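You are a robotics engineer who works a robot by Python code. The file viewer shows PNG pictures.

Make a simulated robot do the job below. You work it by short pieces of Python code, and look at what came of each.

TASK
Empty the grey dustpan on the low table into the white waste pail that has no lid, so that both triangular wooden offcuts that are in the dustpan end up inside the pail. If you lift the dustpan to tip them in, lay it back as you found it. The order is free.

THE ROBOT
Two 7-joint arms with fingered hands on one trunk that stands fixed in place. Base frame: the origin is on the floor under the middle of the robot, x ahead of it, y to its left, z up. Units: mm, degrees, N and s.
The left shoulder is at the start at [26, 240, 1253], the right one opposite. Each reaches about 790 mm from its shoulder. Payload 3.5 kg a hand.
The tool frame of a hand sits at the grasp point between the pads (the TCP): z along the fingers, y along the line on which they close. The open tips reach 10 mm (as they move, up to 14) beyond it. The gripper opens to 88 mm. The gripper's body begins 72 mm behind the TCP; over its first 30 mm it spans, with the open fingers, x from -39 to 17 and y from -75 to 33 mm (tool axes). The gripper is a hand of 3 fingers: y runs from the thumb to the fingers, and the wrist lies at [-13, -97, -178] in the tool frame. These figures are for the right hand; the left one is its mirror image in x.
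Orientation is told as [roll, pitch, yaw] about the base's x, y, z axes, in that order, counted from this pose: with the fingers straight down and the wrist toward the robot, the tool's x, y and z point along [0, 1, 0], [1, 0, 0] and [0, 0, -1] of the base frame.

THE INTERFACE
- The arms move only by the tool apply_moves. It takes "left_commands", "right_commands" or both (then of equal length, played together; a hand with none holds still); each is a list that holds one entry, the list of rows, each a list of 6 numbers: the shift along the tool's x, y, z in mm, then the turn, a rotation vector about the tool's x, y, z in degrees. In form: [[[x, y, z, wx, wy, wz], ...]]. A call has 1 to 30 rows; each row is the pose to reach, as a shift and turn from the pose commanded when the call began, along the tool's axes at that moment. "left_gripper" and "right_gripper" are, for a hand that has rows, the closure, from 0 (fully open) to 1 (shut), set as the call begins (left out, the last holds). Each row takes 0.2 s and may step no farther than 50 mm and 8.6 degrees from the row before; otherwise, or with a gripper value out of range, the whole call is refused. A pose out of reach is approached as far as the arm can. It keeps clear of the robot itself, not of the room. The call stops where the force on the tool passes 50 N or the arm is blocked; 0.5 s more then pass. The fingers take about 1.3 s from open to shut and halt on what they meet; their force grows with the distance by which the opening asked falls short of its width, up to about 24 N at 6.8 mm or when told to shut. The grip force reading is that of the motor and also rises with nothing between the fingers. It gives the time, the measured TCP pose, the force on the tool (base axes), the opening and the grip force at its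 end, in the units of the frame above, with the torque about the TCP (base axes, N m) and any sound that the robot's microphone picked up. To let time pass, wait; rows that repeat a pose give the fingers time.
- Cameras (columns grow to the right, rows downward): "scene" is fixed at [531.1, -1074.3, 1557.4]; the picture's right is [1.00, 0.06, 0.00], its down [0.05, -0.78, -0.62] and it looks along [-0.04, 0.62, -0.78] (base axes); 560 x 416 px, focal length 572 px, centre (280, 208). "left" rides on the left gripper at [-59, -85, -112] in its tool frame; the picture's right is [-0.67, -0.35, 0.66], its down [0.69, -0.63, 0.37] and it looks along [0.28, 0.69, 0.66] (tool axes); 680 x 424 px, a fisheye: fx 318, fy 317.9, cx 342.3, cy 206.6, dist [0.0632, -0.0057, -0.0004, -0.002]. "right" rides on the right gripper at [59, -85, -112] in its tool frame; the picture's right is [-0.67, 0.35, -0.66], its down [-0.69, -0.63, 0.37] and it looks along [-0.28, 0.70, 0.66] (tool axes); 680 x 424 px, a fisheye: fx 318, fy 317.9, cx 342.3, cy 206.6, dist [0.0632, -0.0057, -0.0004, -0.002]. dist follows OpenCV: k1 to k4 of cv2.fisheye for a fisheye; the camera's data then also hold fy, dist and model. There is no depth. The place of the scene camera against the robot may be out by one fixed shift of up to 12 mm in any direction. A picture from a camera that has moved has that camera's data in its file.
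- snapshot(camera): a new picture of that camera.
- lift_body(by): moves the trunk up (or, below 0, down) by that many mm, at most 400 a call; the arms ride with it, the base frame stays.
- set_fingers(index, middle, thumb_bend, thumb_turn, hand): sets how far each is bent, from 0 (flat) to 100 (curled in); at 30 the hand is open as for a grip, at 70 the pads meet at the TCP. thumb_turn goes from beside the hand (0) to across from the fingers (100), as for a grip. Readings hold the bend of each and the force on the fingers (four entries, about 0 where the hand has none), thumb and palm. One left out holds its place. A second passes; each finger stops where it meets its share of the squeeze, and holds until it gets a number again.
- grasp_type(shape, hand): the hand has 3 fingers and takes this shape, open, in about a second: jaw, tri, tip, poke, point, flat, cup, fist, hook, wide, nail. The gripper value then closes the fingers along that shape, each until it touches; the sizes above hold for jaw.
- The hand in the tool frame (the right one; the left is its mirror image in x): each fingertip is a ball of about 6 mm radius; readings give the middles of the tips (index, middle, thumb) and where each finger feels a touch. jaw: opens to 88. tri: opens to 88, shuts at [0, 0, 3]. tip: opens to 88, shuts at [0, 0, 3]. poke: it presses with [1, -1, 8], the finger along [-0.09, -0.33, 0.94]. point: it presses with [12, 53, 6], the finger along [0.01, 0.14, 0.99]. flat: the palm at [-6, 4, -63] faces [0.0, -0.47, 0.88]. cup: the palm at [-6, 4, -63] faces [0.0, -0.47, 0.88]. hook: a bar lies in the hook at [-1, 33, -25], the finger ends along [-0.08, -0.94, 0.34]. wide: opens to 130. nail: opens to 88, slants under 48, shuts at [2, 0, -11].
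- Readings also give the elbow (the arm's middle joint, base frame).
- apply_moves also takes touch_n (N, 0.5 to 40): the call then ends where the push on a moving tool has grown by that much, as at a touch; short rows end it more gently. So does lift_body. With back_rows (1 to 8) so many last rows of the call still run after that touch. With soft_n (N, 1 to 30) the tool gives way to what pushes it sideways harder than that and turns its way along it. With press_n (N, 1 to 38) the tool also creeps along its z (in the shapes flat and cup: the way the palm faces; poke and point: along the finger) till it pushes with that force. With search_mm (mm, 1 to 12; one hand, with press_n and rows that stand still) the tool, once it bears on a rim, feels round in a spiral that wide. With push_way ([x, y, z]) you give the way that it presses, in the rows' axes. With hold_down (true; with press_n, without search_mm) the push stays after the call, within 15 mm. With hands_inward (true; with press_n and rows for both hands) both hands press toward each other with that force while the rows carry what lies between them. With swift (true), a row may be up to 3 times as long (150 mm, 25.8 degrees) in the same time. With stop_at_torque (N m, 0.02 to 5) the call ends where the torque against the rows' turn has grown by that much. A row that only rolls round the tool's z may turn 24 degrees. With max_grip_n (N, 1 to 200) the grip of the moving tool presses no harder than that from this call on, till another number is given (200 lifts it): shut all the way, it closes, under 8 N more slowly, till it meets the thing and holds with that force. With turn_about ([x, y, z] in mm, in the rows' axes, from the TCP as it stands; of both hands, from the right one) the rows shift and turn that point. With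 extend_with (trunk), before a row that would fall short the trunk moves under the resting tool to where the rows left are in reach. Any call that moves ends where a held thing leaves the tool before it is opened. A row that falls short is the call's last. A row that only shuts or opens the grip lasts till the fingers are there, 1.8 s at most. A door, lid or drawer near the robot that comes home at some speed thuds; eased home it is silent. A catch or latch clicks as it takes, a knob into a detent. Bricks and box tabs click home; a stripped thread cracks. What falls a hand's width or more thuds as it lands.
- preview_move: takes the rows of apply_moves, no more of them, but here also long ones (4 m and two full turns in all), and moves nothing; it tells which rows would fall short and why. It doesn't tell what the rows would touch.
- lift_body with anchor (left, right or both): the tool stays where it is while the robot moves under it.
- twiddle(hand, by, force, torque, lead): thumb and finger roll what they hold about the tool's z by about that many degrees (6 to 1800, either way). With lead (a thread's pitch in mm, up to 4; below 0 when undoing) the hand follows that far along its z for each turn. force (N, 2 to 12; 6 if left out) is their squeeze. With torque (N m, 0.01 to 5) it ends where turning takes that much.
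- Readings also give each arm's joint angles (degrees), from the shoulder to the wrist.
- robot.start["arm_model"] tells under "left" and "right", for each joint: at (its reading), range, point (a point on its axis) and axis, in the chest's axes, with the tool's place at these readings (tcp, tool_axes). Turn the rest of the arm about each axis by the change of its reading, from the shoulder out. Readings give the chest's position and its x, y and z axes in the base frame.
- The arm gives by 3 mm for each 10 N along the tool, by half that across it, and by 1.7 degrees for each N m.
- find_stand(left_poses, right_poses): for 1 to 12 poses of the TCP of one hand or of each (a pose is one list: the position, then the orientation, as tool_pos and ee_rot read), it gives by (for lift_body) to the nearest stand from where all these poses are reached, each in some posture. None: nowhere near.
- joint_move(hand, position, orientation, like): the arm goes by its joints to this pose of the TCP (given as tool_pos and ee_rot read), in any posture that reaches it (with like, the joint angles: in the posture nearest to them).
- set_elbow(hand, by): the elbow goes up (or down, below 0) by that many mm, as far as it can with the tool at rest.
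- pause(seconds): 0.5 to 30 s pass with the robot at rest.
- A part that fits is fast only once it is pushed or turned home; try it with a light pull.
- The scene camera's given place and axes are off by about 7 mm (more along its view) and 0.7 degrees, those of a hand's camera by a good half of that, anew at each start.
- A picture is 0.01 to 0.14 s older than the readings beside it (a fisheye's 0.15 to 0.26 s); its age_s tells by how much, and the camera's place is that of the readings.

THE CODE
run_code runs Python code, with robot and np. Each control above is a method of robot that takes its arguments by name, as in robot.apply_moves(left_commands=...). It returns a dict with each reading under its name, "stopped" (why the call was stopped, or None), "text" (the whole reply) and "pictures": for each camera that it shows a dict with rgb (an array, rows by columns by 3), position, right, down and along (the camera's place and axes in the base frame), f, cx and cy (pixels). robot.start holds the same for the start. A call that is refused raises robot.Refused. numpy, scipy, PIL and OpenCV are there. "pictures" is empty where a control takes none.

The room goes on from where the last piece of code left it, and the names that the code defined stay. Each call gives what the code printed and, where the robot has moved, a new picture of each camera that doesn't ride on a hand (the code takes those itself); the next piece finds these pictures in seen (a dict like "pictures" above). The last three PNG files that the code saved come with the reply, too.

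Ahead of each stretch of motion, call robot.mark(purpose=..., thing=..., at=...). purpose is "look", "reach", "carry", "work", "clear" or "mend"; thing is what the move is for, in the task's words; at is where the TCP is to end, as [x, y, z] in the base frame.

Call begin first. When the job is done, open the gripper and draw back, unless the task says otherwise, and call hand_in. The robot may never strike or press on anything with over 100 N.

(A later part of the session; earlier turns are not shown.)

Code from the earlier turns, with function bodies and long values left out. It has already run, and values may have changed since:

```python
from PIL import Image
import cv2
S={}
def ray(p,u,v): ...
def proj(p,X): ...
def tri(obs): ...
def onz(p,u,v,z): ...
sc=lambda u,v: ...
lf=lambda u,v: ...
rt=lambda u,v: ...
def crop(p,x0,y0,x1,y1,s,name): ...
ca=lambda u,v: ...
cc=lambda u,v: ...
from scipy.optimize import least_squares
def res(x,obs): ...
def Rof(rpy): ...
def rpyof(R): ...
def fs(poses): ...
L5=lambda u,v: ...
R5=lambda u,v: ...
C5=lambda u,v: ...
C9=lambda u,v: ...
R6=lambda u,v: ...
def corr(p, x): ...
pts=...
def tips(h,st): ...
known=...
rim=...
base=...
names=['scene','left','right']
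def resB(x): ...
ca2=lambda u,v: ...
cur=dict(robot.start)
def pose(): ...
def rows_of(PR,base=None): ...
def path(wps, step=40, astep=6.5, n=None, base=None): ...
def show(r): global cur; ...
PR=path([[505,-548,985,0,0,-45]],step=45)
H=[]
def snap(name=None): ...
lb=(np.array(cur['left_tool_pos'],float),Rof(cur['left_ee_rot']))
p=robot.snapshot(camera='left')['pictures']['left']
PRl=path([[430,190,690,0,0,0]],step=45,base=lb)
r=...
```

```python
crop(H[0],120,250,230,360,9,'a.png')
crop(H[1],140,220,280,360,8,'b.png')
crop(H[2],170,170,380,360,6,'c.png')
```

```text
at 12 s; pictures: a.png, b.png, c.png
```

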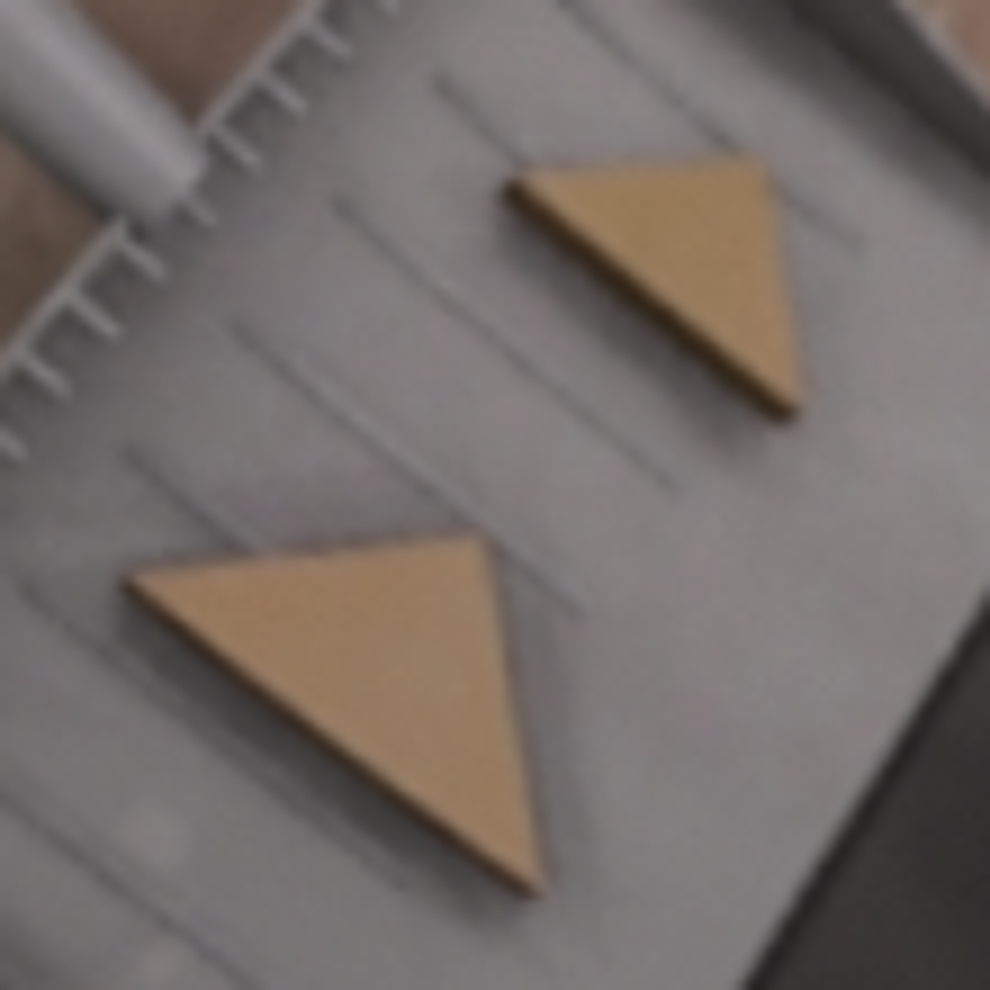

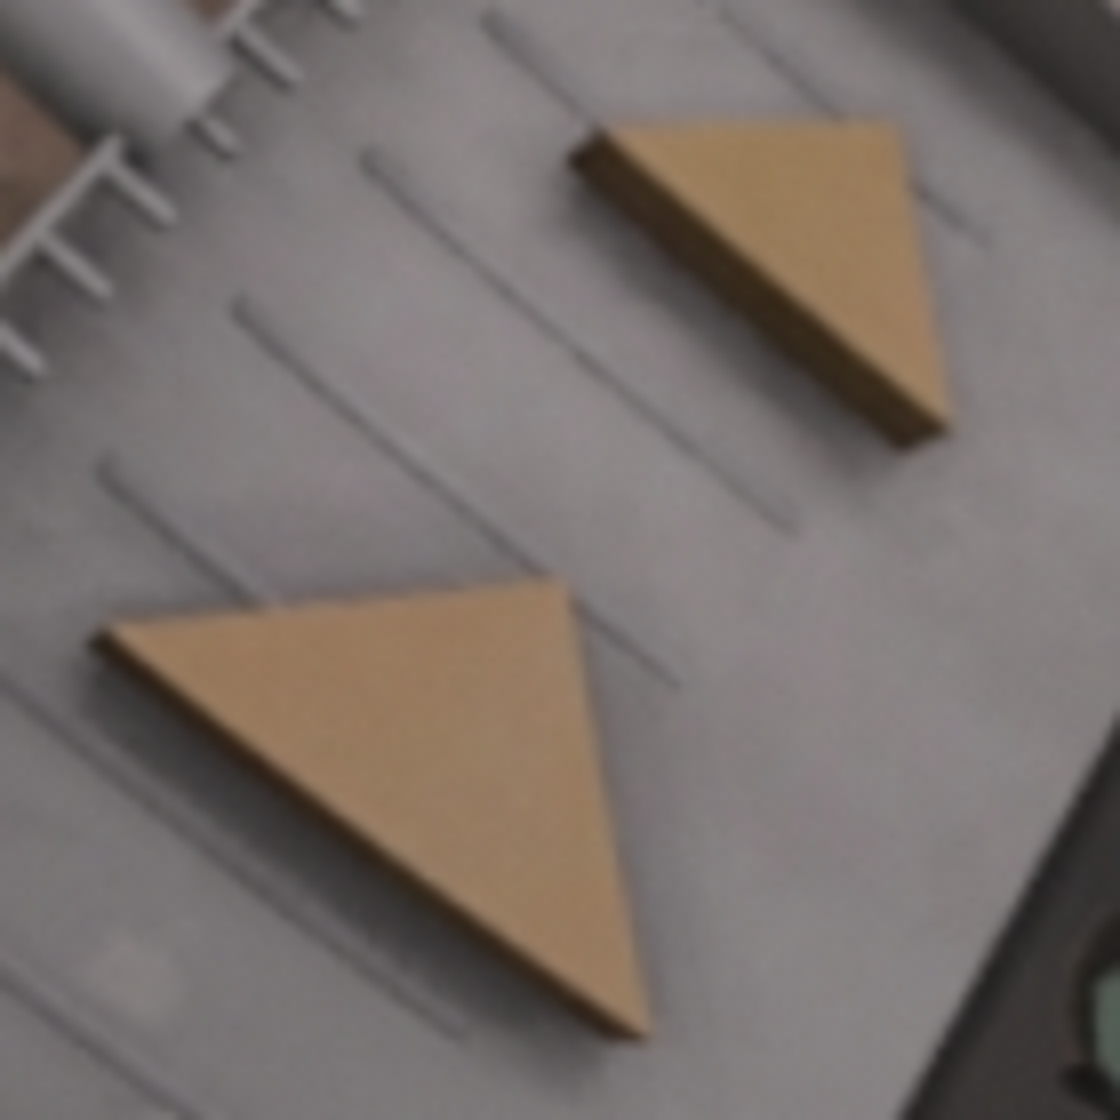

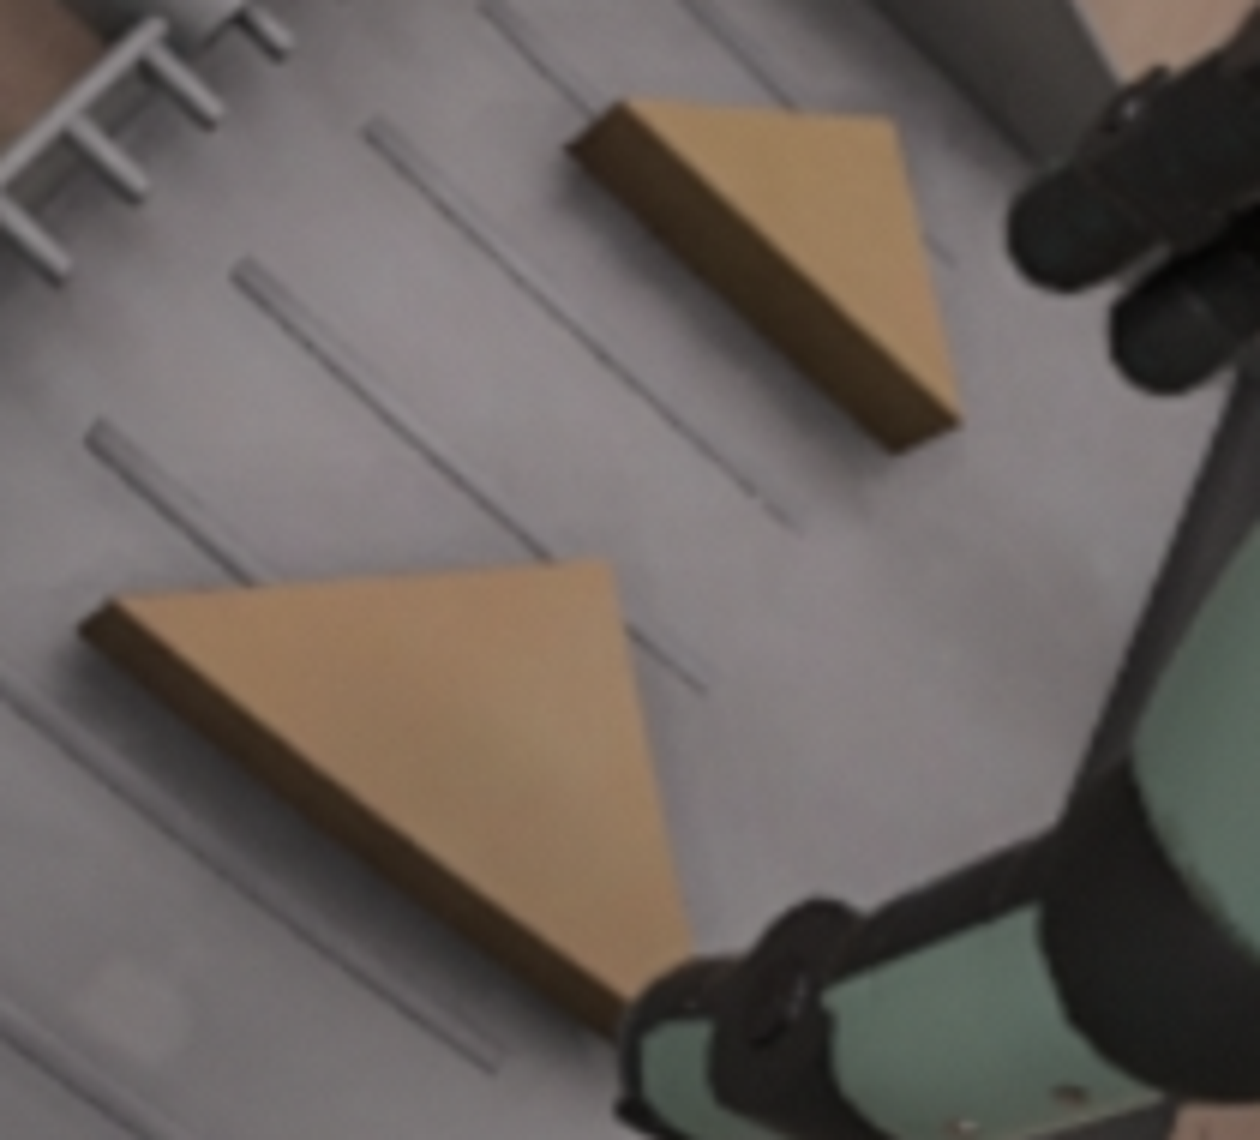

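```python
def mk(p,x0,y0,s): return lambda u,v:(p,x0+(u+.5)/s-.5,y0+(v+.5)/s-.5)
h0=mk(H[0],120,250,9);h1=mk(H[1],140,220,8);h2=mk(H[2],170,170,6)
g0=mk(H[0],0,0,2);g1=mk(H[1],0,0,2);g2=mk(H[2],0,0,2)
pts.pop('spot',None)
pts.update({
 'A0':[ca(477,596),h0(543,893),h1(652,1040)],
 'A1':[ca(707,606),h0(487,535),h1(568,580),h2(610,561)],
 'A2':[ca(718,408),h0(127,574),h1(106,626),h2(113,598)],
 'B0':[ca(749,832),h0(803,409),h1(952,427),h2(963,422)],
 'B1':[ca(932,840),h0(766,161),h1(897,122),h2(893,120)],
 'B2':[ca(940,675),h0(517,173),h1(603,128),h2(622,99)],
 'B0b':[ca(749,859),h1(903,452),h2(897,456)],
 'B2b':[h0(500,190),h1(568,157),h2(566,150)],
 'A2b':[h1(87,643),h2(77,629)],
 'pc2':[ca(1258,708),g0(373,434),g1(458,327),g2(584,189)],
 'hole':[ca(1230,155),g0(165,429),g1(168,290),g2(197,75)],
 'tc2':[C5(1382,1080),g0(352,274),g1(421,148),g2(504,22)],
})
pts['pc']=[ca(650,133),R6(212,427),g0(171,671),g1(154,658),g2(125,628)]
pts['lip']=[ca(72,645),R6(272,1143),g0(399,829)]
T2=tips('right',H[2]['st'])
known=known[:8]+[(T2[0],h2(1066,235)),(T2[1],h2(1167,337))]
def resB(x):
    cx={n:x[6*i:6*i+6] for i,n in enumerate(names)};cache={}
    def cam(p):
        if id(p) not in cache: cache[id(p)]=corr(p,cx[p['name']])
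        return cache[id(p)]
    r=[]
    r+=list(x[0:6]/[6,6,8,.5,.5,.5])+list(x[6:12]/[3,3,4,.3,.3,.3])+list(x[12:18]/[3,3,4,.3,.3,.3])
    c=x[18:23]
    for p,u,v in rim: r.append((np.linalg.norm(onz(cam(p),u,v,c[2])[:2]-c[:2])-c[3])/2)
    for p,u,v in base: r.append((np.linalg.norm(onz(cam(p),u,v,3)[:2]-c[:2])-c[4])/4)
    for i,(k,ob) in enumerate(pts.items()):
        X=x[23+3*i:26+3*i]
        for p,u,v in ob: r+=list((proj(cam(p),X)[0]-[u,v])/.7)
    for X,(p,u,v) in known: r+=list((proj(cam(p),X)[0]-[u,v])/(1 if p['name']=='scene' else 1.5))
    return np.array(r)
x0=np.r_[np.zeros(18),779,-75,393,126,110,np.concatenate([tri(o)[0] for o in pts.values()])]
r=least_squares(resB,x0,loss='soft_l1');x=r.x
PT=dict(zip(pts,x[23:].reshape(-1,3)))
print(x[:18].reshape(3,6),x[18:23])
for k in PT: print(k,PT[k],tri([o for o in pts[k] if o[0]['name']=='right']) if sum(o[0]['name']=='right' for o in pts[k])>1 else '')
print(np.abs(r.fun).max(),np.sqrt((r.fun**2).mean()),r.fun[-20:])
CX={n:x[6*i:6*i+6] for i,n in enumerate(names)}
```

```text
[[ 1.34  1.05 -4.58 -0.16 -0.21 -0.25]
 [ 0.24  0.2   3.64 -0.68 -0.14  0.12]
 [ 0.84 -2.33  3.45 -0.5   0.16  0.11]] [777.93 -74.01 387.61 126.88 104.17]
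tc [ 480.55 -225.91  550.11] 
pc [ 502.73 -431.27  597.96] (array([ 500.8, -428.1,  599.5]), [0.8, 1.6, 1.2, 0.2])
lip [ 352.58 -582.39  552.27] (array([ 353.5, -581.6,  550.2]), [1.4, 1.4])
lug [ 654.33 -157.3   349.39] 
knot [ 459.26 -384.65  551.94] 
knot2 [ 413.76 -404.82  551.34] 
g1 [734.03  62.25 208.34] 
g2 [668.74  17.59 207.96] 
A0 [ 463.8  -569.63  572.12] (array([ 463.3, -571.4,  559.6]), [1.1, 1.1])
A1 [ 526.29 -569.6   574.76] (array([ 526.7, -568.4,  571.2]), [1.5, 1.7, 1.0])
A2 [ 526.39 -507.3   574.02] (array([ 526.4, -504.8,  570.2]), [1.2, 1.4, 1.0])
B0 [ 541.99 -633.36  574.04] (array([ 542.9, -631.1,  573.1]), [1.6, 1.5, 1.2])
B1 [ 589.75 -632.6   574.82] (array([ 591.1, -630.7,  573.3]), [1.0, 1.5, 0.8])
B2 [ 590.3  -584.97  573.39] (array([ 591.6, -582.9,  571.1]), [1.2, 1.5, 1.0])
B0b [ 541.51 -633.27  557.63] (array([ 540.1, -625.2,  564.8]), [0.4, 0.4])
B2b [ 591.25 -586.94  553.82] (array([ 592.4, -584.3,  552.1]), [1.1, 1.3, 1.3])
A2b [ 524.13 -504.    570.48] (array([ 523.4, -501.3,  569. ]), [0.6, 0.6])
pc2 [ 671.47 -602.07  600.35] (array([ 672.8, -598.7,  599.9]), [0.8, 1.5, 0.9])
hole [ 668.29 -436.97  611.65] (array([ 668.3, -432.4,  611.3]), [0.2, 0.5, 0.3])
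tc2 [ 858.28 -605.61  551.38] (array([ 861.4, -600.7,  551.8]), [0.6, 1.0, 1.1])
2.5224948572444617 0.7415769023777484 [ 0.24 -0.36  0.27  0.05  0.35  0.23 -0.48  0.    1.14  0.34  0.52  0.13
 -0.41 -0.18  0.42 -0.08 -0.8  -1.01 -1.9   0.16]
at 12 s; pictures: none, as the robot has not moved
```

```python
robot.mark(purpose='reach',thing='larger triangular wooden offcut',at=[510.3,-551,567])
PR=path([[510.3,-551,588,0,0,-44.8]],step=25)
r=robot.apply_moves(right_commands=[rows_of(PR)]);show(r)
p=snap()
def over(p,Xs,name,box=(200,130,460,400),s=5):
    x0,y0,x1,y1=box
    im=cv2.resize(p['rgb'][y0:y1,x0:x1],None,fx=s,fy=s,interpolation=cv2.INTER_CUBIC)
    for u,v in proj(corr(p,CX[p.get('name','scene')]),np.array(Xs)): cv2.circle(im,(int((u-x0+.5)*s),int((v-y0+.5)*s)),4,(255,0,0),-1)
    Image.fromarray(im).save(name)
over(p,[PT[k] for k in ['A0','A1','A2','B0','B1','B2']]+list(tips('right',cur)),'a.png')
print(tips('right',cur))
```

```text
stopped None
time_s 13.2
right_tool_pos [510.7, -550.9, 587.0]
right_ee_rot [-0.2, -0.1, -45.0]
right_wrist_force [0.5, -0.3, 0.4]
right_torque [0.03, -0.03, 0.01]
right_grip_width 69.2
right_grip_force 0.0
right_finger forces [0.1, 0.0, 0.0, 0.0, 0.0, 0.0]
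right_fingertips [[5.2, 40.2, 1.8], [-9.4, 39.9, 3.3], [0.4, -41.0, 3.5]]
right_joint angles [-4.1, 81.2, 20.5, 110.1, 63.7, -75.4, 94.0]
right_elbow [151.7, -538.0, 826.6]
left_tool_pos [424.7, 190.2, 525.6]
chest position [126.6, -1.2, 886.0]
trunk travel left (down, up) [-2.0, 453.0]
[]
[[ 542.8  -575.66  585.25]
 [ 532.26 -585.77  583.8 ]
 [ 481.99 -521.64  583.43]]
at 13 s; pictures: scene, a.png
```

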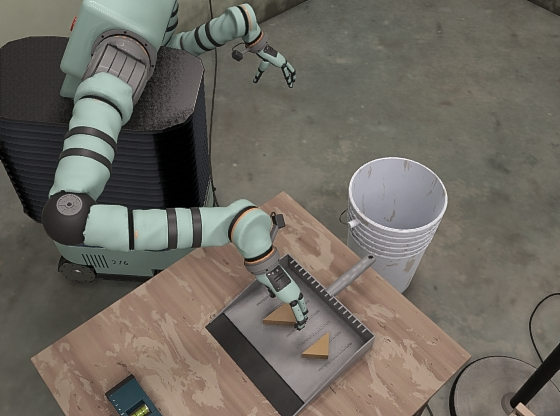

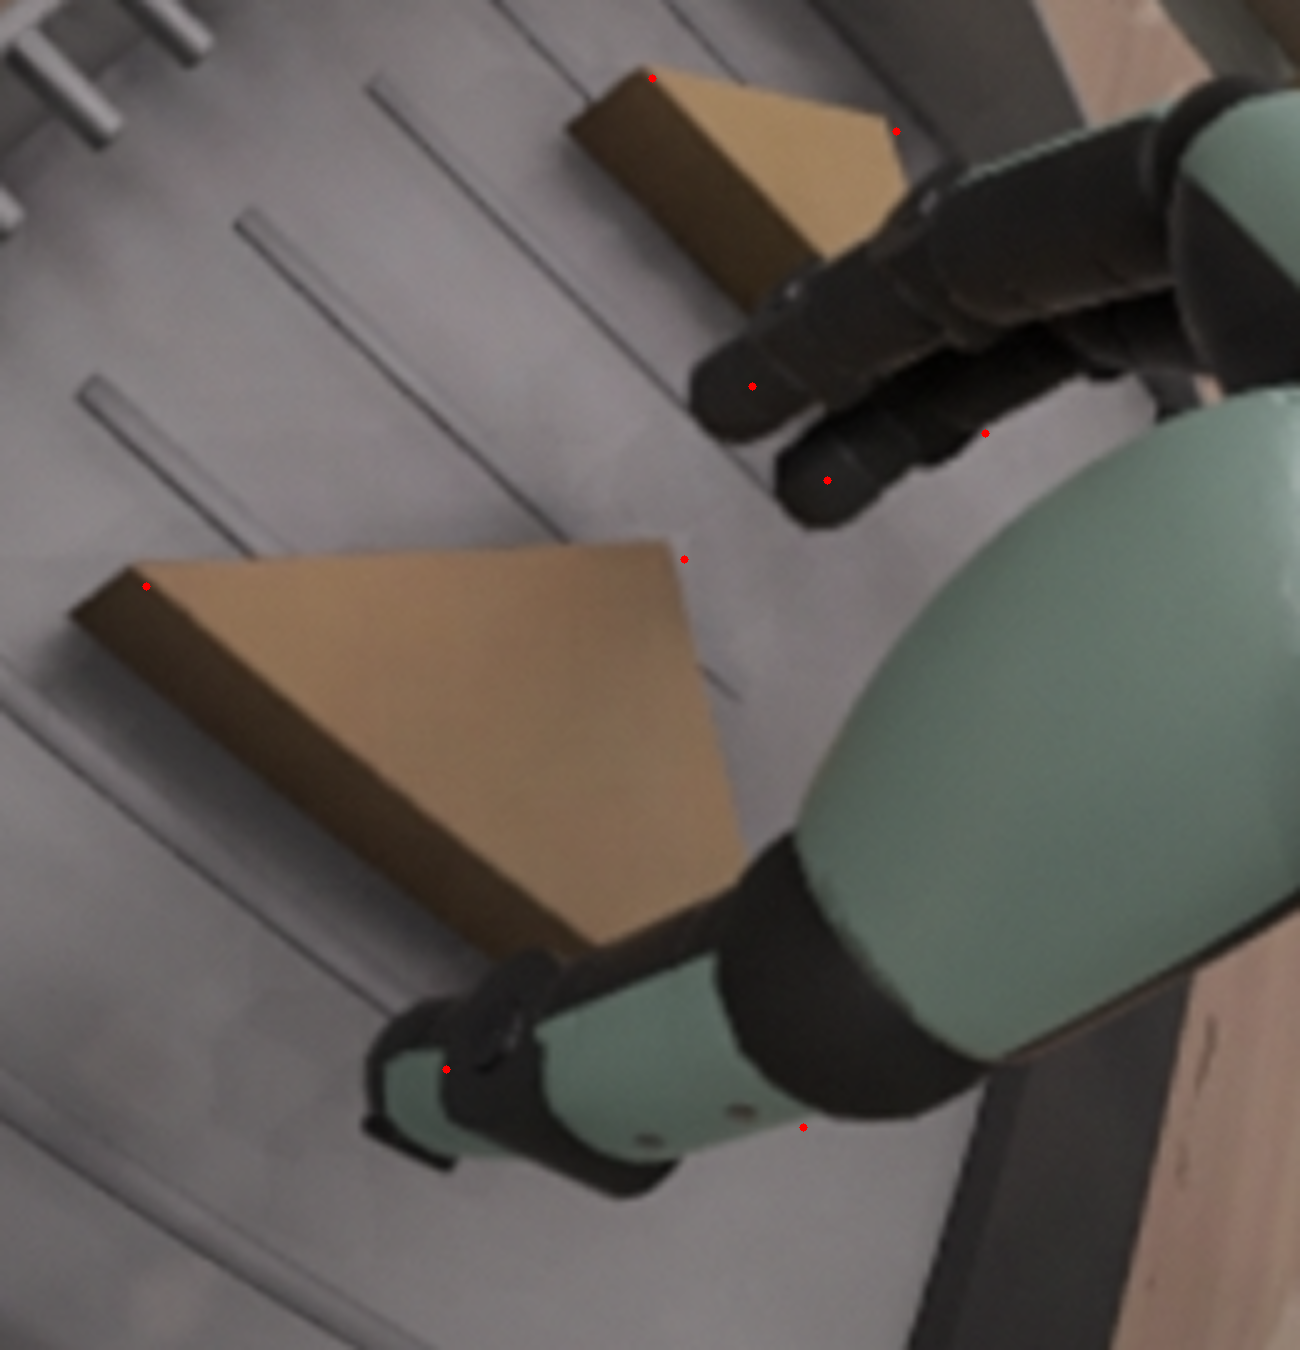

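```python
h3=mk(H[3],200,130,5)
for k,q in dict(A1=(667,541),A2=(134,566),B1=(884,119),B2=(644,66),B2b=(566,128),A2b=(69,613)).items():
    print(k,onz(corr(H[3],CX['right']),*h3(*q)[1:],574 if len(k)==2 else 556),PT[k]); pts[k].append(h3(*q))
x0=x.copy()
r=least_squares(resB,x0,loss='soft_l1');x=r.x
PT=dict(zip(pts,x[23:].reshape(-1,3)));CX={n:x[6*i:6*i+6] for i,n in enumerate(names)}
print(x[:18].reshape(3,6),x[18:23])
for k in PT: print(k,PT[k])
for k,q in dict(A1=(667,541),A2=(134,566),B1=(884,119),B2=(644,66)).items():
    print(k,onz(corr(H[3],CX['right']),*h3(*q)[1:],PT[k][2]))
T3=tips('right',cur)
for T,q in zip(T3,[(740,393),(824,481)]): print(T,onz(corr(H[3],CX['right']),*h3(*q)[1:],T[2]))
```

```text
A1 [ 528.64 -568.5   574.  ] [ 526.29 -569.6   574.76]
A2 [ 528.17 -506.45  574.  ] [ 526.39 -507.3   574.02]
B1 [ 592.02 -631.56  574.  ] [ 589.75 -632.6   574.82]
B2 [ 591.48 -583.34  574.  ] [ 590.3  -584.97  573.39]
B2b [ 592.16 -584.5   556.  ] [ 591.25 -586.94  553.82]
A2b [ 528.62 -507.1   556.  ] [ 524.13 -504.    570.48]
[[-0.6   2.37 -6.56 -0.09 -0.07 -0.38]
 [ 0.87  0.17  4.37 -0.7  -0.38  0.09]
 [ 1.   -1.83  3.11 -0.35  0.08  0.33]] [780.69 -71.66 387.67 127.36 104.14]
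tc [ 481.89 -224.67  549.78]
pc [ 503.34 -430.74  597.05]
lip [ 353.65 -581.94  549.95]
lug [ 656.62 -155.34  349.13]
knot [ 460.41 -383.73  550.85]
knot2 [ 414.79 -403.94  550.05]
g1 [731.9   63.68 214.69]
g2 [666.7   19.15 214.54]
A0 [ 464.9  -569.25  571.  ]
A1 [ 528.14 -569.18  573.23]
A2 [ 527.97 -506.59  573.36]
B0 [ 542.74 -633.22  573.49]
B1 [ 591.43 -632.35  573.74]
B2 [ 591.84 -584.52  573.05]
B0b [ 542.29 -633.36  556.96]
B2b [ 592.4  -585.38  555.25]
A2b [ 526.78 -504.61  562.17]
pc2 [ 672.76 -602.17  600.22]
hole [ 670.12 -436.4   611.19]
tc2 [ 860.32 -605.51  552.16]
A1 [ 528.83 -569.04  573.23]
A2 [ 528.36 -506.53  573.36]
B1 [ 592.38 -632.08  573.74]
B2 [ 592.46 -584.47  573.05]
[ 542.8  -575.66  585.25] [ 541.82 -573.45  585.25]
[ 532.26 -585.77  583.8 ] [ 532.02 -585.02  583.8 ]
at 13 s; pictures: none, as the robot has not moved
```

```python
robot.mark(purpose='reach',thing='larger triangular wooden offcut',at=[512,-551,566.5])
PR=path([[511.8,-551.1,566.8,0,0,-44.5]],step=8)
r=robot.apply_moves(right_commands=[rows_of(PR)],touch_n=4);show(r)
if r['stopped'] is None:
    r=robot.apply_moves(right_commands=[[[0,0,0,0,0,0]]],right_gripper=1.0,max_grip_n=10);show(r)
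print(r['text'])
p=snap();over(p,list(tips('right',cur)),'a.png')
```

```text
stopped None
time_s 14.7
right_tool_pos [512.2, -551.1, 566.3]
right_ee_rot [0.0, -0.1, -44.6]
right_wrist_force [0.5, 0.2, 0.5]
right_torque [-0.02, -0.01, 0.01]
right_grip_width 69.2
right_grip_force 0.2
right_finger forces [0.0, 0.1, 0.0, 0.0, 0.0, 0.1]
right_fingertips [[5.2, 40.2, 1.8], [-9.4, 39.9, 3.3], [0.4, -41.0, 3.5]]
right_joint angles [-1.0, 80.0, 15.4, 108.4, 60.4, -73.0, 93.6]
right_elbow [156.0, -538.9, 815.5]
left_tool_pos [424.6, 190.1, 525.4]
chest position [126.6, -1.2, 886.0]
trunk travel left (down, up) [-2.0, 453.0]
[]
stopped None
time_s 17.0
right_tool_pos [512.1, -551.0, 566.2]
right_ee_rot [0.0, -0.1, -44.6]
right_wrist_force [-0.3, 0.3, -0.1]
right_torque [0.02, 0.02, -0.01]
right_grip_width 33.1
right_grip_force 10.3
right_finger forces [5.5, 4.3, 0.0, 0.1, 9.3, 0.1]
right_fingertips [[5.2, 20.0, 3.1], [-9.5, 20.6, 3.0], [0.0, -26.1, 2.1]]
right_joint angles [-1.0, 80.0, 15.4, 108.5, 60.4, -73.0, 93.6]
right_elbow [156.0, -538.9, 815.5]
left_tool_pos [424.6, 190.1, 525.3]
chest position [126.6, -1.2, 886.0]
trunk travel left (down, up) [-2.0, 453.0]
['right_touch: [[2.9, 16.7, 3.4], [-6.7, 18.7, 2.7], [0.5, -21.9, 2.9]]']
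time_s: 17.0
left_tool_pos: [424.6, 190.1, 525.3]
left_ee_rot: [0.2, 4.1, -0.1]
left_wrist_force: [-0.2, 0.4, 0.1]
left_mean force: [0.04, 0.05, -0.05]
left_torque: [-0.05, -0.01, -0.01]
left_grip_width: 87.6
left_grip_force: 0.0
left_shape: jaw
left_bend: [30.0, 30.0, 30.0, 97.0]
left_finger forces: [0.0, 0.1, 0.1, 0.0, 0.0, 0.0]
left_fingertips: [[-4.9, 49.9, 2.2], [9.0, 49.9, 2.9], [-0.1, -49.9, 0.7]]
left_joint angles: [12.4, 5.9, -8.1, 144.1, 31.5, -113.3, 48.4]
left_elbow: [94.8, 262.6, 572.6]
right_tool_pos: [512.1, -551.0, 566.2]
right_ee_rot: [0.0, -0.1, -44.6]
right_wrist_force: [-0.3, 0.3, -0.1]
right_mean force: [0.12, -0.13, 0.08]
right_torque: [0.02, 0.02, -0.01]
right_grip_width: 33.1
right_grip_force: 10.3
right_shape: jaw
right_bend: [57.0, 56.0, 55.0, 100.0]
right_finger forces: [5.5, 4.3, 0.0, 0.1, 9.3, 0.1]
right_fingertips: [[5.2, 20.0, 3.1], [-9.5, 20.6, 3.0], [0.0, -26.1, 2.1]]
right_touch: [[2.9, 16.7, 3.4], [-6.7, 18.7, 2.7], [0.5, -21.9, 2.9]]
right_joint angles: [-1.0, 80.0, 15.4, 108.5, 60.4, -73.0, 93.6]
right_elbow: [156.0, -538.9, 815.5]
right joints allow a turn about the tool's z of: [60.0, -40.0]
trunk travel left (down, up): [-2.0, 453.0]
chest position: [126.6, -1.2, 886.0]
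chest axes: [[0.8596, 0.0007, -0.5109], [0.0, 1.0, 0.0014], [0.5109, -0.0012, 0.8596]]
at 17 s; pictures: scene, a.png
```

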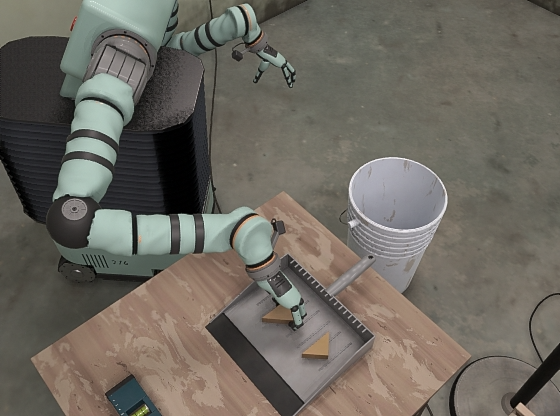

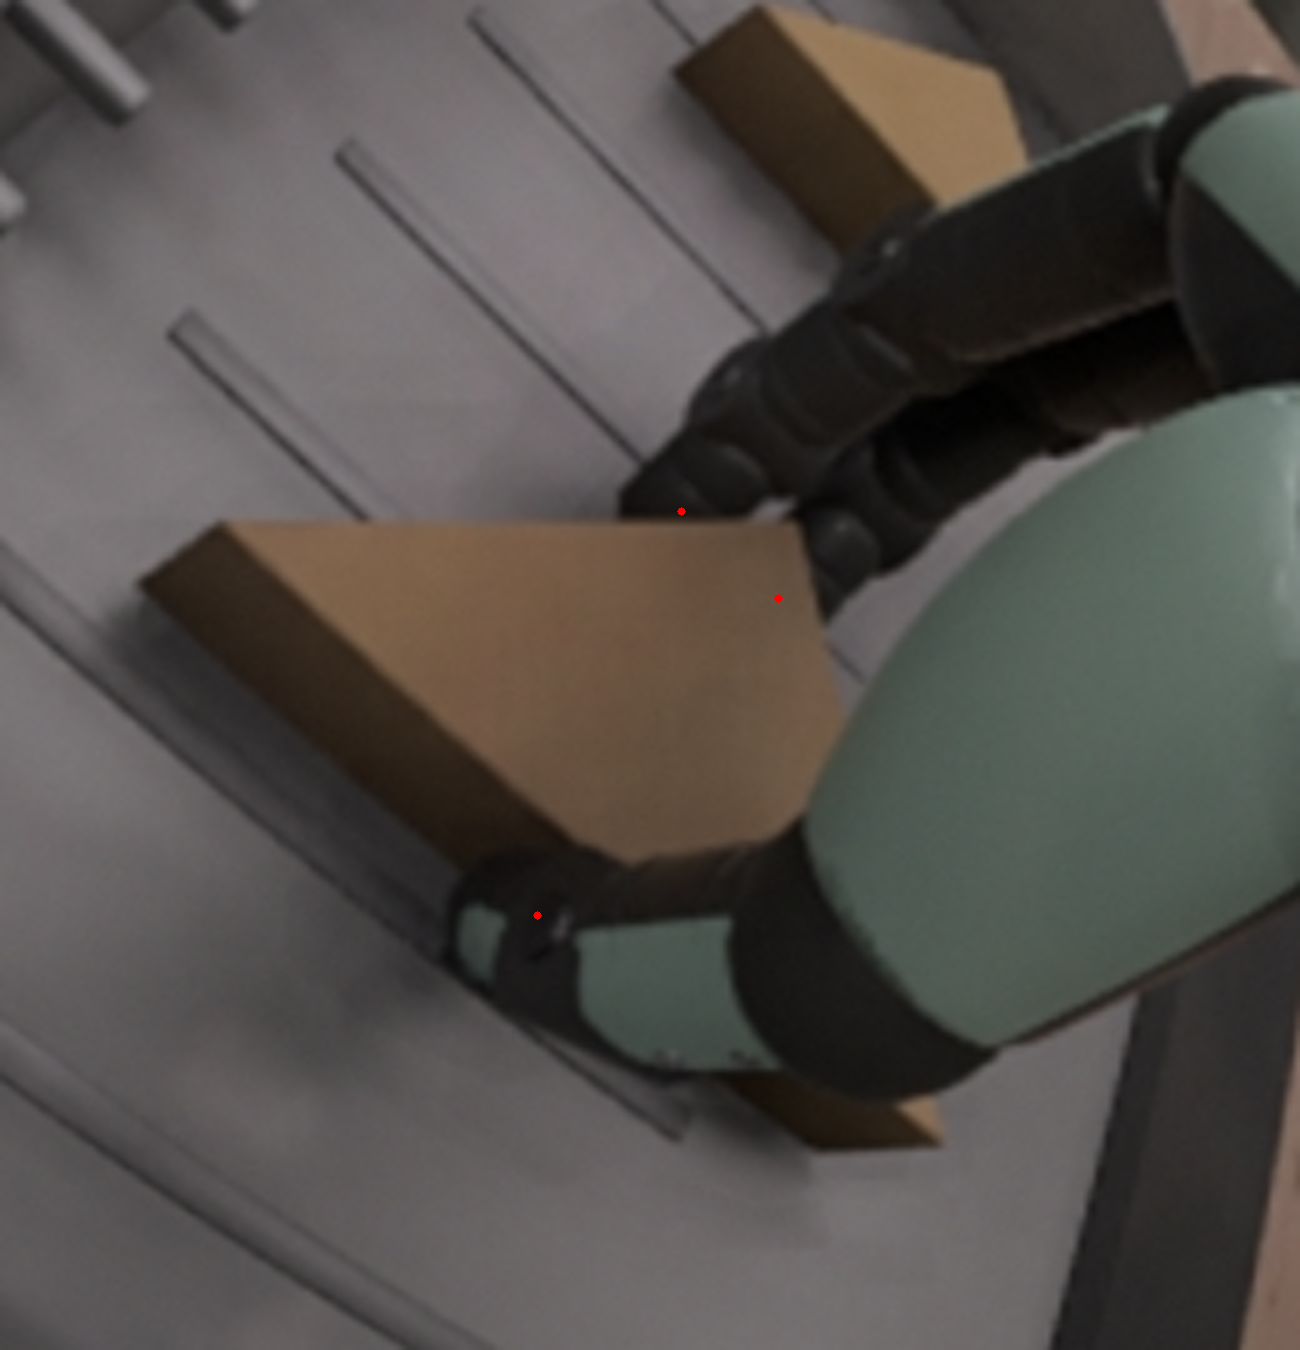

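```python
for fin in [[750,-80,470,0,-15,5],[750,-80,450,0,-20,5],[760,-78,470,0,-20,5],[745,-80,430,0,-25,5],[770,-76,480,0,-20,5],[745,-80,450,0,-15,5]]:
    PR=path([[512,-549,640,0,0,-44],[580,-410,690,0,-5,-28],[720,-160,620,0,-15,0],fin[:2]+[540]+fin[3:],fin],step=42)
    print(fin,len(PR),robot.preview_move(right_commands=[rows_of(PR)])['text'])
```

```text
[750, -80, 470, 0, -15, 5] 24 every row is in reach
right fingertips at the last pose, as now bent (base frame): [[768.0, -74.0, 475.0], [770.0, -89.0, 475.0], [724.0, -83.0, 463.0]]
[750, -80, 450, 0, -20, 5] 24 every row is in reach
right fingertips at the last pose, as now bent (base frame): [[768.0, -74.0, 456.0], [770.0, -89.0, 457.0], [725.0, -83.0, 441.0]]
[760, -78, 470, 0, -20, 5] 24 every row is in reach
right fingertips at the last pose, as now bent (base frame): [[778.0, -72.0, 476.0], [780.0, -87.0, 477.0], [735.0, -81.0, 461.0]]
[745, -80, 430, 0, -25, 5] 25 every row is in reach
right fingertips at the last pose, as now bent (base frame): [[762.0, -74.0, 438.0], [765.0, -89.0, 438.0], [721.0, -83.0, 419.0]]
[770, -76, 480, 0, -20, 5] 24 every row is in reach
right fingertips at the last pose, as now bent (base frame): [[788.0, -70.0, 486.0], [790.0, -85.0, 487.0], [745.0, -79.0, 471.0]]
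[745, -80, 450, 0, -15, 5] 24 every row is in reach
right fingertips at the last pose, as now bent (base frame): [[763.0, -74.0, 455.0], [765.0, -89.0, 455.0], [719.0, -83.0, 443.0]]
at 17 s; pictures: scene
```

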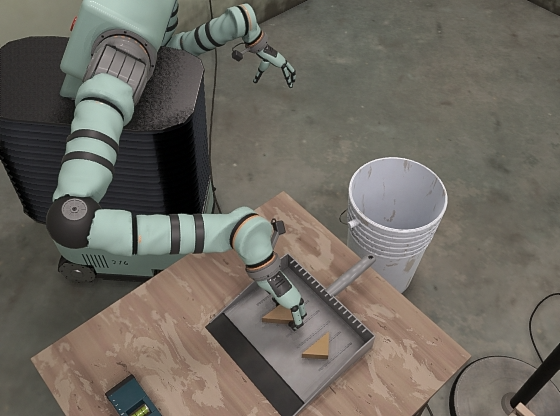

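```python
robot.mark(purpose='carry',thing='larger triangular wooden offcut into the white waste pail',at=[755,-76,450])
PR=path([[512,-549,635,0,0,-44],[575,-410,685,0,-4,-28],[725,-150,630,0,-13,0],[755,-76,545,0,-15,5]],step=42)
r=robot.apply_moves(right_commands=[rows_of(PR)]);show(r)
p=snap('a.png')
def clear(st):
    p0=np.array(st['right_tool_pos']);R=Rof(st['right_ee_rot']);w=p0+R@[-13,-97,-178];e=np.array(st['right_elbow'])
    c=PT['tc'];E=np.r_[np.linspace(c,PT['tc2'],100),np.linspace(c,[40,-661,551],100)]
    L=np.linspace(e,w,50);print('wrist',w,'elbow',e,'forearm axis to table edge',np.linalg.norm(L[:,None]-E[None],axis=2).min())
clear(cur)
```

```text
stopped stopped in row 8 (right hand): the held thing left the tool; the commanded pose is now the measured one
time_s 19.2
right_tool_pos [543.1, -478.9, 673.3]
right_ee_rot [0.2, -2.1, -35.4]
right_wrist_force [0.0, -0.6, 0.4]
right_torque [0.0, 0.02, -0.02]
right_grip_width 12.6
right_grip_force 0.1
right_finger forces [0.1, 0.1, 0.0, 0.0, 0.0, 0.0]
right_fingertips [[4.6, 11.0, 2.7], [-8.6, 12.4, 2.4], [-0.2, -12.9, 1.4]]
right_joint angles [3.5, 86.4, 26.3, 119.6, 76.4, -89.0, 95.2]
right_elbow [181.7, -539.1, 849.3]
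left_tool_pos [423.5, 189.6, 526.4]
chest position [126.4, -1.5, 886.9]
trunk travel left (down, up) [-3.0, 452.0]
[]
wrist [ 450.88 -430.07  847.58] elbow [ 181.7 -539.1  849.3] forearm axis to table edge 298.9503959822831
at 19 s; pictures: scene, a.png
```

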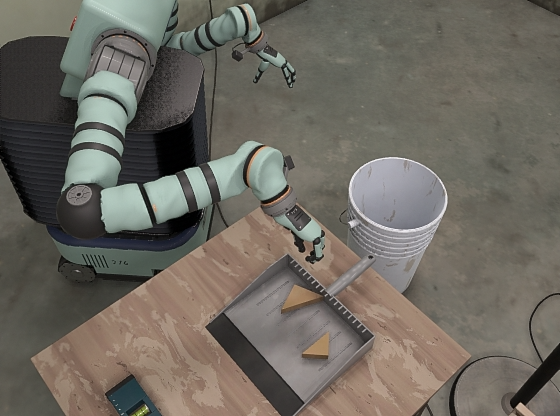

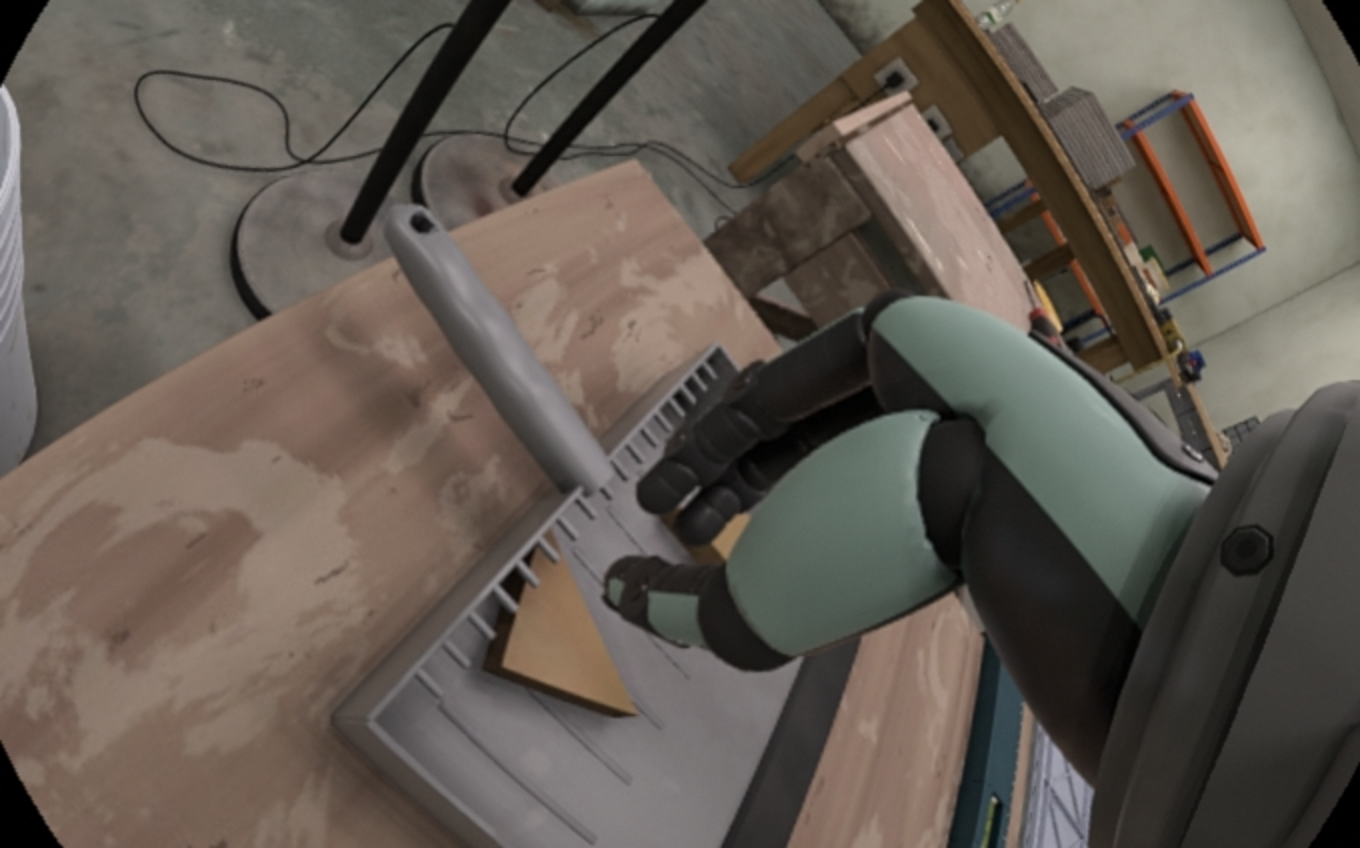

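```python
print(r['text'])
s1=robot.snapshot(camera='scene')['pictures']['scene'];s1['name']='scene'
crop(s1,255,240,365,370,10,'a.png')
crop(H[-1],200,220,380,400,7,'b.png')
d=np.abs(s1['rgb'].astype(int)-S['scene']['rgb'].astype(int)).sum(2)
Image.fromarray(np.clip(d*2,0,255).astype(np.uint8)).crop((190,230,400,416)).resize((1050,930)).save('c.png')
```

```text
time_s: 19.2
left_tool_pos: [423.5, 189.6, 526.4]
left_ee_rot: [0.2, 4.1, -0.1]
left_wrist_force: [0.8, 0.0, 0.0]
left_torque: [-0.01, -0.01, 0.01]
left_grip_width: 87.6
left_grip_force: 0.0
left_shape: jaw
left_bend: [30.0, 30.0, 30.0, 97.0]
left_finger forces: [0.0, 0.0, 0.1, 0.0, 0.0, 0.1]
left_fingertips: [[-4.9, 49.9, 2.2], [9.0, 49.9, 2.9], [-0.1, -49.9, 0.7]]
left_joint angles: [12.3, 5.9, -8.1, 144.0, 31.4, -113.1, 48.4]
left_elbow: [93.8, 260.5, 573.1]
right_tool_pos: [543.1, -478.9, 673.3]
right_ee_rot: [0.2, -2.1, -35.4]
right_wrist_force: [0.0, -0.6, 0.4]
right_torque: [0.0, 0.02, -0.02]
right_grip_width: 12.6
right_grip_force: 0.1
right_shape: jaw
right_bend: [65.0, 65.0, 64.0, 100.0]
right_finger forces: [0.1, 0.1, 0.0, 0.0, 0.0, 0.0]
right_fingertips: [[4.6, 11.0, 2.7], [-8.6, 12.4, 2.4], [-0.2, -12.9, 1.4]]
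right_joint angles: [3.5, 86.4, 26.3, 119.6, 76.4, -89.0, 95.2]
right_elbow: [181.7, -539.1, 849.3]
right joints allow a turn about the tool's z of: [20.0, -140.0]
trunk travel left (down, up): [-3.0, 452.0]
chest position: [126.4, -1.5, 886.9]
chest axes: [[0.8604, 0.0012, -0.5096], [-0.0002, 1.0, 0.002], [0.5096, -0.0017, 0.8604]]
stopped in row 8 (right hand): the held thing left the tool; the commanded pose is now the measured one
at 20 s; pictures: a.png, b.png, c.png
```

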